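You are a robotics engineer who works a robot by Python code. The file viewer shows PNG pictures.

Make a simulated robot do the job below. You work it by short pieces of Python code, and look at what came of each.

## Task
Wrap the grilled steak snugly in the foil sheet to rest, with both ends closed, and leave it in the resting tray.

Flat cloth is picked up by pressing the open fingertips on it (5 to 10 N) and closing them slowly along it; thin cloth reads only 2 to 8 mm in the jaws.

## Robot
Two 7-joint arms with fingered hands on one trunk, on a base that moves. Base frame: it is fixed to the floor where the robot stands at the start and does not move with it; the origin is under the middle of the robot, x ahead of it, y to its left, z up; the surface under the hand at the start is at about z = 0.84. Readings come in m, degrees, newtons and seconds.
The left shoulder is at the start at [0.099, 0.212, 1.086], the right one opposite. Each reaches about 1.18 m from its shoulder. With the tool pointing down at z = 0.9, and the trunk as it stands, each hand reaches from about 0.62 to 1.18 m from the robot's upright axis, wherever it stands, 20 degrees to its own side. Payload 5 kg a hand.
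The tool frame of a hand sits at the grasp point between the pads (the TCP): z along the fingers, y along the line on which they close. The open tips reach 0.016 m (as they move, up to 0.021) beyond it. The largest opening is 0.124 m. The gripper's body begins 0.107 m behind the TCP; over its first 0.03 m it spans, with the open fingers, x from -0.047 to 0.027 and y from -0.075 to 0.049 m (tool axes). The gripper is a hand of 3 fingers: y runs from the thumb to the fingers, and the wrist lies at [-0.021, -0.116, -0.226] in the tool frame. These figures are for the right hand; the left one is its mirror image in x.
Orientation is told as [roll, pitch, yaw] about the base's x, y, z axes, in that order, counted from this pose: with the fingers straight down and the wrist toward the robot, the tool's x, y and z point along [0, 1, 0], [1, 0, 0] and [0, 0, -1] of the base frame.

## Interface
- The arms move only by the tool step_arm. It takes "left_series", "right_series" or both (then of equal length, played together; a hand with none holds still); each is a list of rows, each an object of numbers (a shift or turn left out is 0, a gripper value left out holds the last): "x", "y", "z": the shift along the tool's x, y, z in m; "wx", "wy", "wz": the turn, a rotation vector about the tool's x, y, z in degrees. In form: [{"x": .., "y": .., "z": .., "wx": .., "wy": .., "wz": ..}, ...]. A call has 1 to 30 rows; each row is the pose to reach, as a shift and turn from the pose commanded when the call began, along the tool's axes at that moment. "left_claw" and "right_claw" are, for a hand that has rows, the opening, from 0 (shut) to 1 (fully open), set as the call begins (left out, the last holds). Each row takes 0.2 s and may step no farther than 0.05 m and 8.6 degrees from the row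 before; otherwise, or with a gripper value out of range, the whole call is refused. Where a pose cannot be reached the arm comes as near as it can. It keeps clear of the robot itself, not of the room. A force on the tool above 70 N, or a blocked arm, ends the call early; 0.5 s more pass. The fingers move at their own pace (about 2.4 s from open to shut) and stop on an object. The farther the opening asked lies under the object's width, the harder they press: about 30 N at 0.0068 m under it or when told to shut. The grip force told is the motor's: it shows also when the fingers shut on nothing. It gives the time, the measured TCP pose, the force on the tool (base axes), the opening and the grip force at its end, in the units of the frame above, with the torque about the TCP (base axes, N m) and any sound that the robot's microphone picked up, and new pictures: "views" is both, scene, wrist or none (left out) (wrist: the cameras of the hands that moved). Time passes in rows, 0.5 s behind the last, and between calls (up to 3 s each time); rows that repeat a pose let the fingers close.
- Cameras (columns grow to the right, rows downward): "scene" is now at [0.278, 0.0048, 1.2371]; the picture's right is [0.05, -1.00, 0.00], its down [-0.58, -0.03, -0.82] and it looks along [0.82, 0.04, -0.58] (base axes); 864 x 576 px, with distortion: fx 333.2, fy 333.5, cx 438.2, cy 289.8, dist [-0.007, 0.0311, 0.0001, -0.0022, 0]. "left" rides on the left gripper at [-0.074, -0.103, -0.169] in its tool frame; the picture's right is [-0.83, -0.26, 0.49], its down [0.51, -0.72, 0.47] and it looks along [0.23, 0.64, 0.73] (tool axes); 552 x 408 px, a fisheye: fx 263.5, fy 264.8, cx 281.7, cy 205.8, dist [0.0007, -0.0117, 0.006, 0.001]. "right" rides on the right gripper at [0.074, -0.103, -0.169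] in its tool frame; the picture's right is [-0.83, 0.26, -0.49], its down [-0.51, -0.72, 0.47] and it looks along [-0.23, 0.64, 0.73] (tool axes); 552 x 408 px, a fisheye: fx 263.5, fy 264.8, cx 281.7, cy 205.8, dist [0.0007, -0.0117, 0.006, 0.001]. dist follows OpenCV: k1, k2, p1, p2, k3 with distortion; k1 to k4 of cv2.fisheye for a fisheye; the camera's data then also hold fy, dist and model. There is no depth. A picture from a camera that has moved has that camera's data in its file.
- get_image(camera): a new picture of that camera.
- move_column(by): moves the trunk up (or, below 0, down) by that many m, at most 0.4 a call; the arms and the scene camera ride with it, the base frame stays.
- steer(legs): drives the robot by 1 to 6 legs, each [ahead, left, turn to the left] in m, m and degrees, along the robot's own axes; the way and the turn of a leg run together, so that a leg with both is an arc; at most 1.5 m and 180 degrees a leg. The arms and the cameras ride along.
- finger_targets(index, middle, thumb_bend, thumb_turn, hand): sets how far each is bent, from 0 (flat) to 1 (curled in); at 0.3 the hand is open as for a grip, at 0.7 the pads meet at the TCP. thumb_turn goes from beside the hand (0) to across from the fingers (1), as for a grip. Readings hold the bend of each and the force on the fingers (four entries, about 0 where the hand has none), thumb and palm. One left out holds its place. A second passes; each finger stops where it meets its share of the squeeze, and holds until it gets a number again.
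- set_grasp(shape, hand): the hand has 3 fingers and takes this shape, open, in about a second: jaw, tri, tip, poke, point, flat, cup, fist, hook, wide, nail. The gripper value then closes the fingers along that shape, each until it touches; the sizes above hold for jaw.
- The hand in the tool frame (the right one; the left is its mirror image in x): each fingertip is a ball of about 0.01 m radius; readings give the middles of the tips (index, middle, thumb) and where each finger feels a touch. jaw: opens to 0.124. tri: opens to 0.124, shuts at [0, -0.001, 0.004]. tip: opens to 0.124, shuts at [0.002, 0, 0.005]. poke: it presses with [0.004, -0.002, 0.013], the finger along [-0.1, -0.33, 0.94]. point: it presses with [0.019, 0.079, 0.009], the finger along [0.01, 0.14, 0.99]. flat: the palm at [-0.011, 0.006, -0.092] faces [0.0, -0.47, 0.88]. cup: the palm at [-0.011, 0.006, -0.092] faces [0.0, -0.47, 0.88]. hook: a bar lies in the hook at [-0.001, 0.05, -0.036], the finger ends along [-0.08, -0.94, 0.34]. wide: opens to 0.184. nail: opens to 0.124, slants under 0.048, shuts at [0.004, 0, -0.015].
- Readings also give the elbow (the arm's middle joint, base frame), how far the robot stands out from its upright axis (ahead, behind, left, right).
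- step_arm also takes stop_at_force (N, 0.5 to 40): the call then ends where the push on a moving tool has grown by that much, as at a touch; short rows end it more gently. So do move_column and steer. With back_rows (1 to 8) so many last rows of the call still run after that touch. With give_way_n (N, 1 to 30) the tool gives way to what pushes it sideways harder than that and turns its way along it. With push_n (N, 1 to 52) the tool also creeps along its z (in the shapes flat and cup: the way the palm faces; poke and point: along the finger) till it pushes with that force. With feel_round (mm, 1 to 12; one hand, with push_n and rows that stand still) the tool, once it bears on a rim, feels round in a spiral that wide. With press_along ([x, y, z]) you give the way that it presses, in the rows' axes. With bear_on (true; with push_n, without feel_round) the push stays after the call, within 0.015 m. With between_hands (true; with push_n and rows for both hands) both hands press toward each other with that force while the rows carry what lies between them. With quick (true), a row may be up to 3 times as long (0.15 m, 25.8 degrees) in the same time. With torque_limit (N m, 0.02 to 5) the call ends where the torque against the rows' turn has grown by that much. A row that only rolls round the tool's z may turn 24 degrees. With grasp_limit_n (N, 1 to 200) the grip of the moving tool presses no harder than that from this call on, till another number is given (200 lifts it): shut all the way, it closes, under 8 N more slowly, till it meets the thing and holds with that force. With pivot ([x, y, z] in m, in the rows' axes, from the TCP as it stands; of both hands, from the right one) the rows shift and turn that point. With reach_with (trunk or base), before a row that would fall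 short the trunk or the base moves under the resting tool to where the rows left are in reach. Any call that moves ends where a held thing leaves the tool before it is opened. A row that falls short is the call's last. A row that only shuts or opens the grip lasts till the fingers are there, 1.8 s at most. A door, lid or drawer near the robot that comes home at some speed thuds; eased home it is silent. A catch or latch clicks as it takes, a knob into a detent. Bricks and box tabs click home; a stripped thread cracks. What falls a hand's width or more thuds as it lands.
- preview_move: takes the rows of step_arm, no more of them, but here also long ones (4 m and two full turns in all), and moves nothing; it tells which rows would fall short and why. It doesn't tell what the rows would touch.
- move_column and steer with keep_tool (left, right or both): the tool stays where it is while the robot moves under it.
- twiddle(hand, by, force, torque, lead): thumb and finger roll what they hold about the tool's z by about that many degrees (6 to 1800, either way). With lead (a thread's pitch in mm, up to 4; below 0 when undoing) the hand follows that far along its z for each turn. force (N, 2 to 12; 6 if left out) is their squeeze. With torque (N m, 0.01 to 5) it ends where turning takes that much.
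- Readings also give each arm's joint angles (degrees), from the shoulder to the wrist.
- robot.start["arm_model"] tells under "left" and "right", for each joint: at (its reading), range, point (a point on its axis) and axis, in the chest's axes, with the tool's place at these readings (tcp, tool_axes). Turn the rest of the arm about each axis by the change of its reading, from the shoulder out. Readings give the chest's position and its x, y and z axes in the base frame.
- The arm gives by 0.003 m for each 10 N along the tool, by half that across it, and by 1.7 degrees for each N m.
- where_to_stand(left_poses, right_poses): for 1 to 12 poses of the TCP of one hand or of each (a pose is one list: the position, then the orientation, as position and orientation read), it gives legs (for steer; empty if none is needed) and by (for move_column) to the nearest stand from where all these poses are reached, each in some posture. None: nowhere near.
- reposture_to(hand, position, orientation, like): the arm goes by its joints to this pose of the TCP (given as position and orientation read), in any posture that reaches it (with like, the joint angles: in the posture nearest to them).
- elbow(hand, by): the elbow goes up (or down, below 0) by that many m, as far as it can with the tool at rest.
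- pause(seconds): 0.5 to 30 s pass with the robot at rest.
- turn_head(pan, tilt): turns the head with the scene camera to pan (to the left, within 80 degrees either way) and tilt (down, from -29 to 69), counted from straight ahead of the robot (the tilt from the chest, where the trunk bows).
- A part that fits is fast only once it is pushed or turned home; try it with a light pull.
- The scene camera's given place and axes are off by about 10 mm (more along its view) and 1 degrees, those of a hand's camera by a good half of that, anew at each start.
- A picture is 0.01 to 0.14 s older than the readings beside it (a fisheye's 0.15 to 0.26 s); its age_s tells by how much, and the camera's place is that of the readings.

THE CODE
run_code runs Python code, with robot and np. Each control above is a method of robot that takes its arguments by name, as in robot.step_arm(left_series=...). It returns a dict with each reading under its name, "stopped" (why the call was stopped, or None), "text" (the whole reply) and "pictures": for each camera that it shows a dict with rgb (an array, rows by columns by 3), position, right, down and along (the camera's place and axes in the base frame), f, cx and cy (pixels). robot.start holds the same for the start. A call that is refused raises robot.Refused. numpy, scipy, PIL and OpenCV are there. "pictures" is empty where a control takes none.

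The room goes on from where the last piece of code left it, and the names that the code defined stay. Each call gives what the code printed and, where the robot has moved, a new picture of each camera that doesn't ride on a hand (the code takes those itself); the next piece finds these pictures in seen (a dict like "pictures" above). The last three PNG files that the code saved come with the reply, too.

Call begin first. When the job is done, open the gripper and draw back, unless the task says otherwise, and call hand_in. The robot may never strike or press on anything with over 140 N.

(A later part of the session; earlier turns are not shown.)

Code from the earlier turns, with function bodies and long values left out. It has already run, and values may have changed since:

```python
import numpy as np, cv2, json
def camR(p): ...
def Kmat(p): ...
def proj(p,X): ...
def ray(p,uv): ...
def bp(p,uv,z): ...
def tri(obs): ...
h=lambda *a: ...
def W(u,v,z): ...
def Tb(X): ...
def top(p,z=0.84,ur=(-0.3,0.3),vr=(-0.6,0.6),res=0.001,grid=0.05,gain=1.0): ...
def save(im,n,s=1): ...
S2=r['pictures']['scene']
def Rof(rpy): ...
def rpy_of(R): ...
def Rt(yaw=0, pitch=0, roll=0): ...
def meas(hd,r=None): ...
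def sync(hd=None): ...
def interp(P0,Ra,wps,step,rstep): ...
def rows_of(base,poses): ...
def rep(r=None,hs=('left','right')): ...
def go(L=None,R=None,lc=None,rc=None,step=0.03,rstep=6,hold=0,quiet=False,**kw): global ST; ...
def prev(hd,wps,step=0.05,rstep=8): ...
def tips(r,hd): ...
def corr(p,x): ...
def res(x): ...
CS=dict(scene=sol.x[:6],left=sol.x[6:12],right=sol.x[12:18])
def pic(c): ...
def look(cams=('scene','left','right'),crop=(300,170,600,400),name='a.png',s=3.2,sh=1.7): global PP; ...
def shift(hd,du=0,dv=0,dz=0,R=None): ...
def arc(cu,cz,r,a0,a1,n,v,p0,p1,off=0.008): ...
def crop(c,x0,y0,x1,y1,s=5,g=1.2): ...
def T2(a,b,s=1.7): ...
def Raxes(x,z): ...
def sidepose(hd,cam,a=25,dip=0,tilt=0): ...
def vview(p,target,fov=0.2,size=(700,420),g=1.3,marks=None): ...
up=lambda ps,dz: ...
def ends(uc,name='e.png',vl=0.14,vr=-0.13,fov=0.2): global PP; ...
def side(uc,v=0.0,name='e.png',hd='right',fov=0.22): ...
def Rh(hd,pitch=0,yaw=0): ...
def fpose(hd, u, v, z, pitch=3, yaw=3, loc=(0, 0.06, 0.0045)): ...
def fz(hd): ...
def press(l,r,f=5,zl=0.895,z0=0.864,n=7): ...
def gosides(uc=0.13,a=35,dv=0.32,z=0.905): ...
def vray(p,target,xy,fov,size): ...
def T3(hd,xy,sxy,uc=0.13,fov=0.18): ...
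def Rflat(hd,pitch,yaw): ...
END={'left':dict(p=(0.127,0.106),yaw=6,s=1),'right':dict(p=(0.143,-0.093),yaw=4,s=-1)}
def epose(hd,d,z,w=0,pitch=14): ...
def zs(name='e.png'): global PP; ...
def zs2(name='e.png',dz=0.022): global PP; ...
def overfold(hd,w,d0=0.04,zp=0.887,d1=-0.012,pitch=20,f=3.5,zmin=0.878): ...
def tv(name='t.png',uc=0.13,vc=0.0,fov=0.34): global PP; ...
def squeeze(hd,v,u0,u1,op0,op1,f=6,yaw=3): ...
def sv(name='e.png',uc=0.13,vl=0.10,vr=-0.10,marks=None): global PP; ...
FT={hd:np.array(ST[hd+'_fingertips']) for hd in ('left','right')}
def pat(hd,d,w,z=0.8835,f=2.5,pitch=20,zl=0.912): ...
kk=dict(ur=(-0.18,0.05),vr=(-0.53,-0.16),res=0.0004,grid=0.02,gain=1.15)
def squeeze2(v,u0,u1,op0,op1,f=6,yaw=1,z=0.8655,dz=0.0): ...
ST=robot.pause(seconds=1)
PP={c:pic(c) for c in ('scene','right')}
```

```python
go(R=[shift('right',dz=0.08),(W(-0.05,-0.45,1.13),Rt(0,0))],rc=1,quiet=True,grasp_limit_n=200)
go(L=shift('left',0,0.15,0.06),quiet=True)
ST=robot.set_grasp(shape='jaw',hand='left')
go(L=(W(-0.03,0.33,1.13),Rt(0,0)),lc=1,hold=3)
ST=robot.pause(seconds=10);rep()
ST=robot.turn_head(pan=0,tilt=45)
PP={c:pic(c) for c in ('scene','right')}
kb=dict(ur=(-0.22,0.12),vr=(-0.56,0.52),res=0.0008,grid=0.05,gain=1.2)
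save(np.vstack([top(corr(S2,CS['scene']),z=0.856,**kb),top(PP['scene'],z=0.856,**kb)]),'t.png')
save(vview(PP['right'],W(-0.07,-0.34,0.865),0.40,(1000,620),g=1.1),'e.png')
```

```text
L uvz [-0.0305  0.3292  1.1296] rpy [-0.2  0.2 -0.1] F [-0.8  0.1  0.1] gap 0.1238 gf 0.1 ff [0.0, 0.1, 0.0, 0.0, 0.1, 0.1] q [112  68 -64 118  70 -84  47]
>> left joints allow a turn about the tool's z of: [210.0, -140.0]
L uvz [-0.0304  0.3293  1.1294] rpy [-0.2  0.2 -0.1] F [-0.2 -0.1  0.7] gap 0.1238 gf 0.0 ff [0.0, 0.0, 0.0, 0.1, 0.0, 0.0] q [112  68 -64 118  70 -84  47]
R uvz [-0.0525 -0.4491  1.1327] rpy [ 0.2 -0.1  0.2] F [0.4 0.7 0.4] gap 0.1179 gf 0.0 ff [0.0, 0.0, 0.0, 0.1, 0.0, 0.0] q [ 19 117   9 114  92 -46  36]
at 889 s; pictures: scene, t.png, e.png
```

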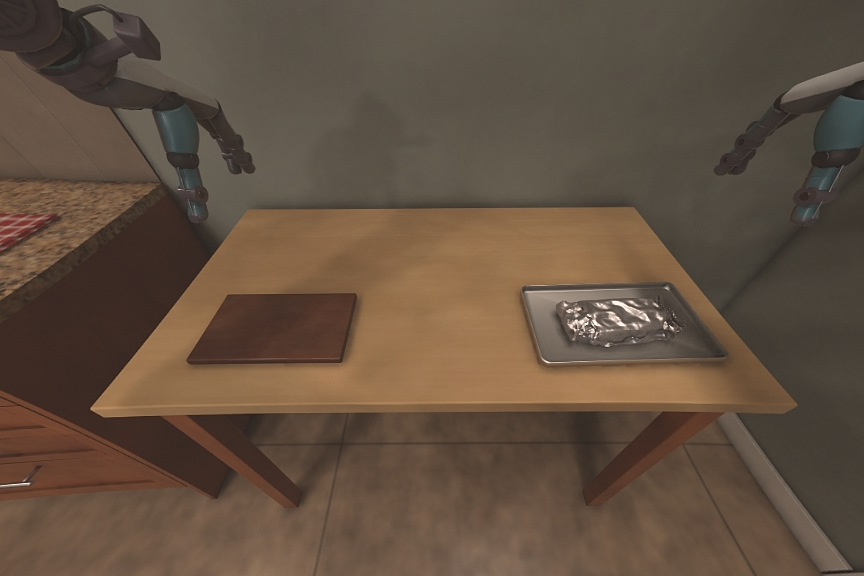

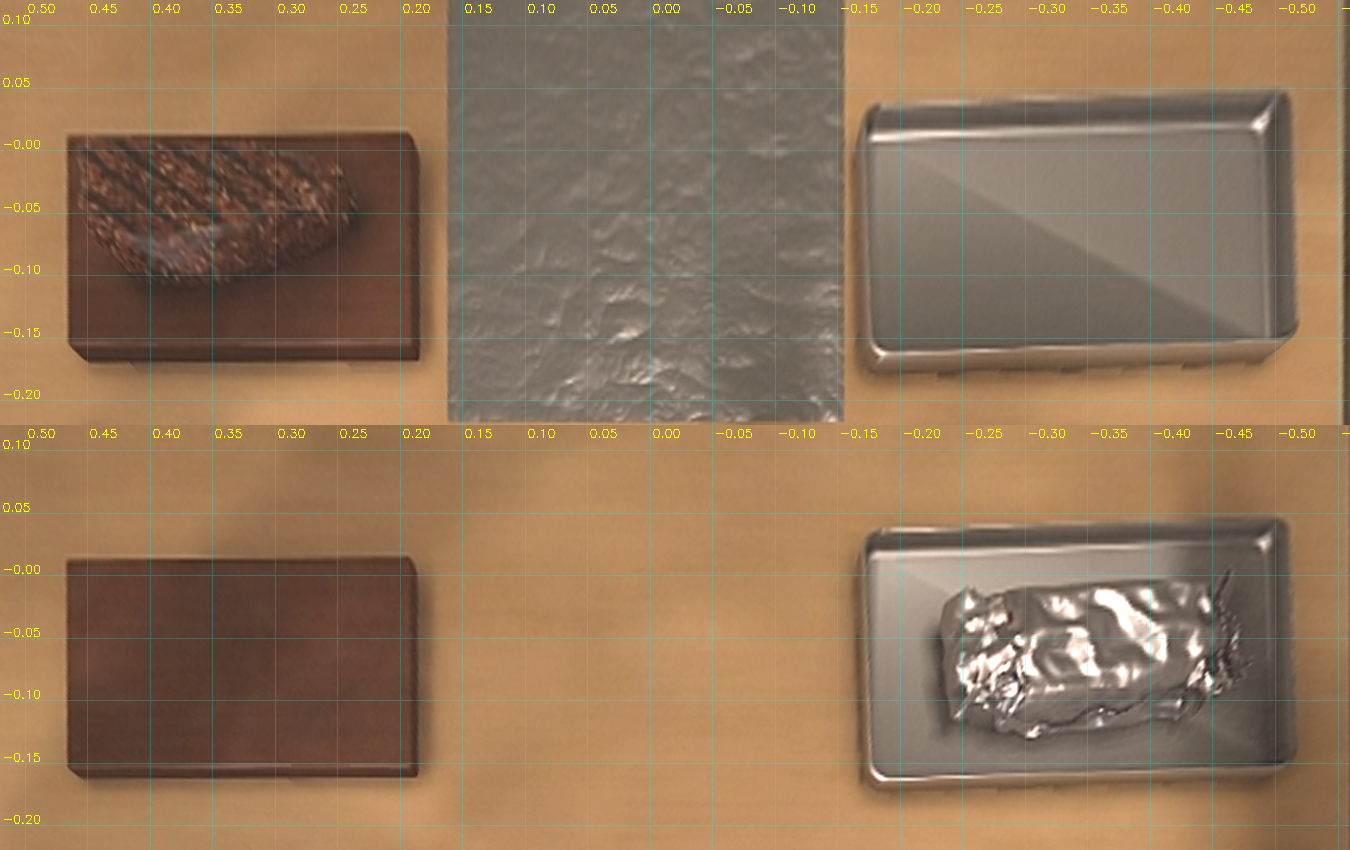

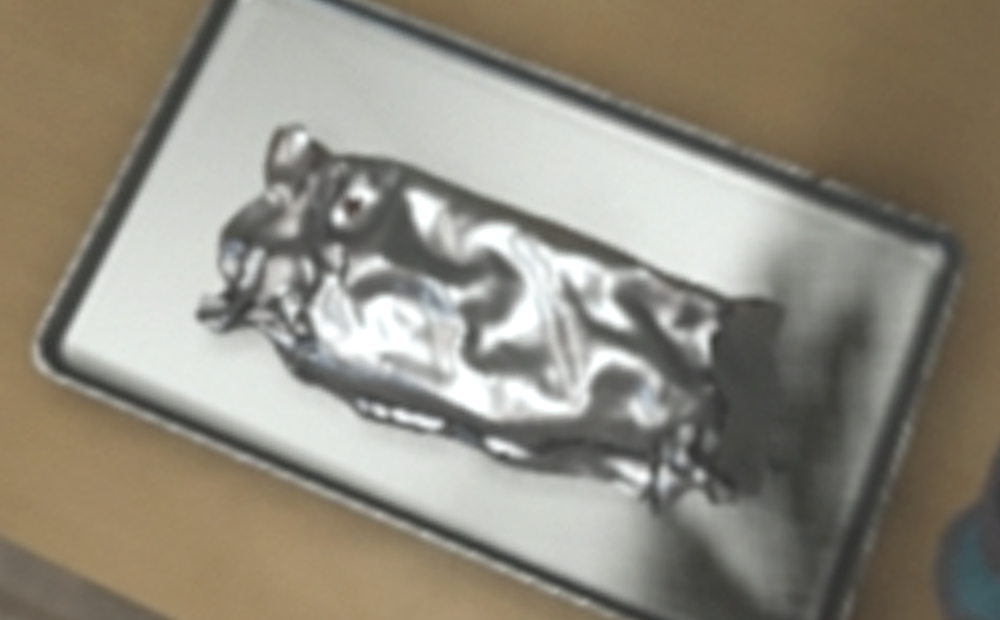

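Request:
hand_in()

```text
Handed in.
```

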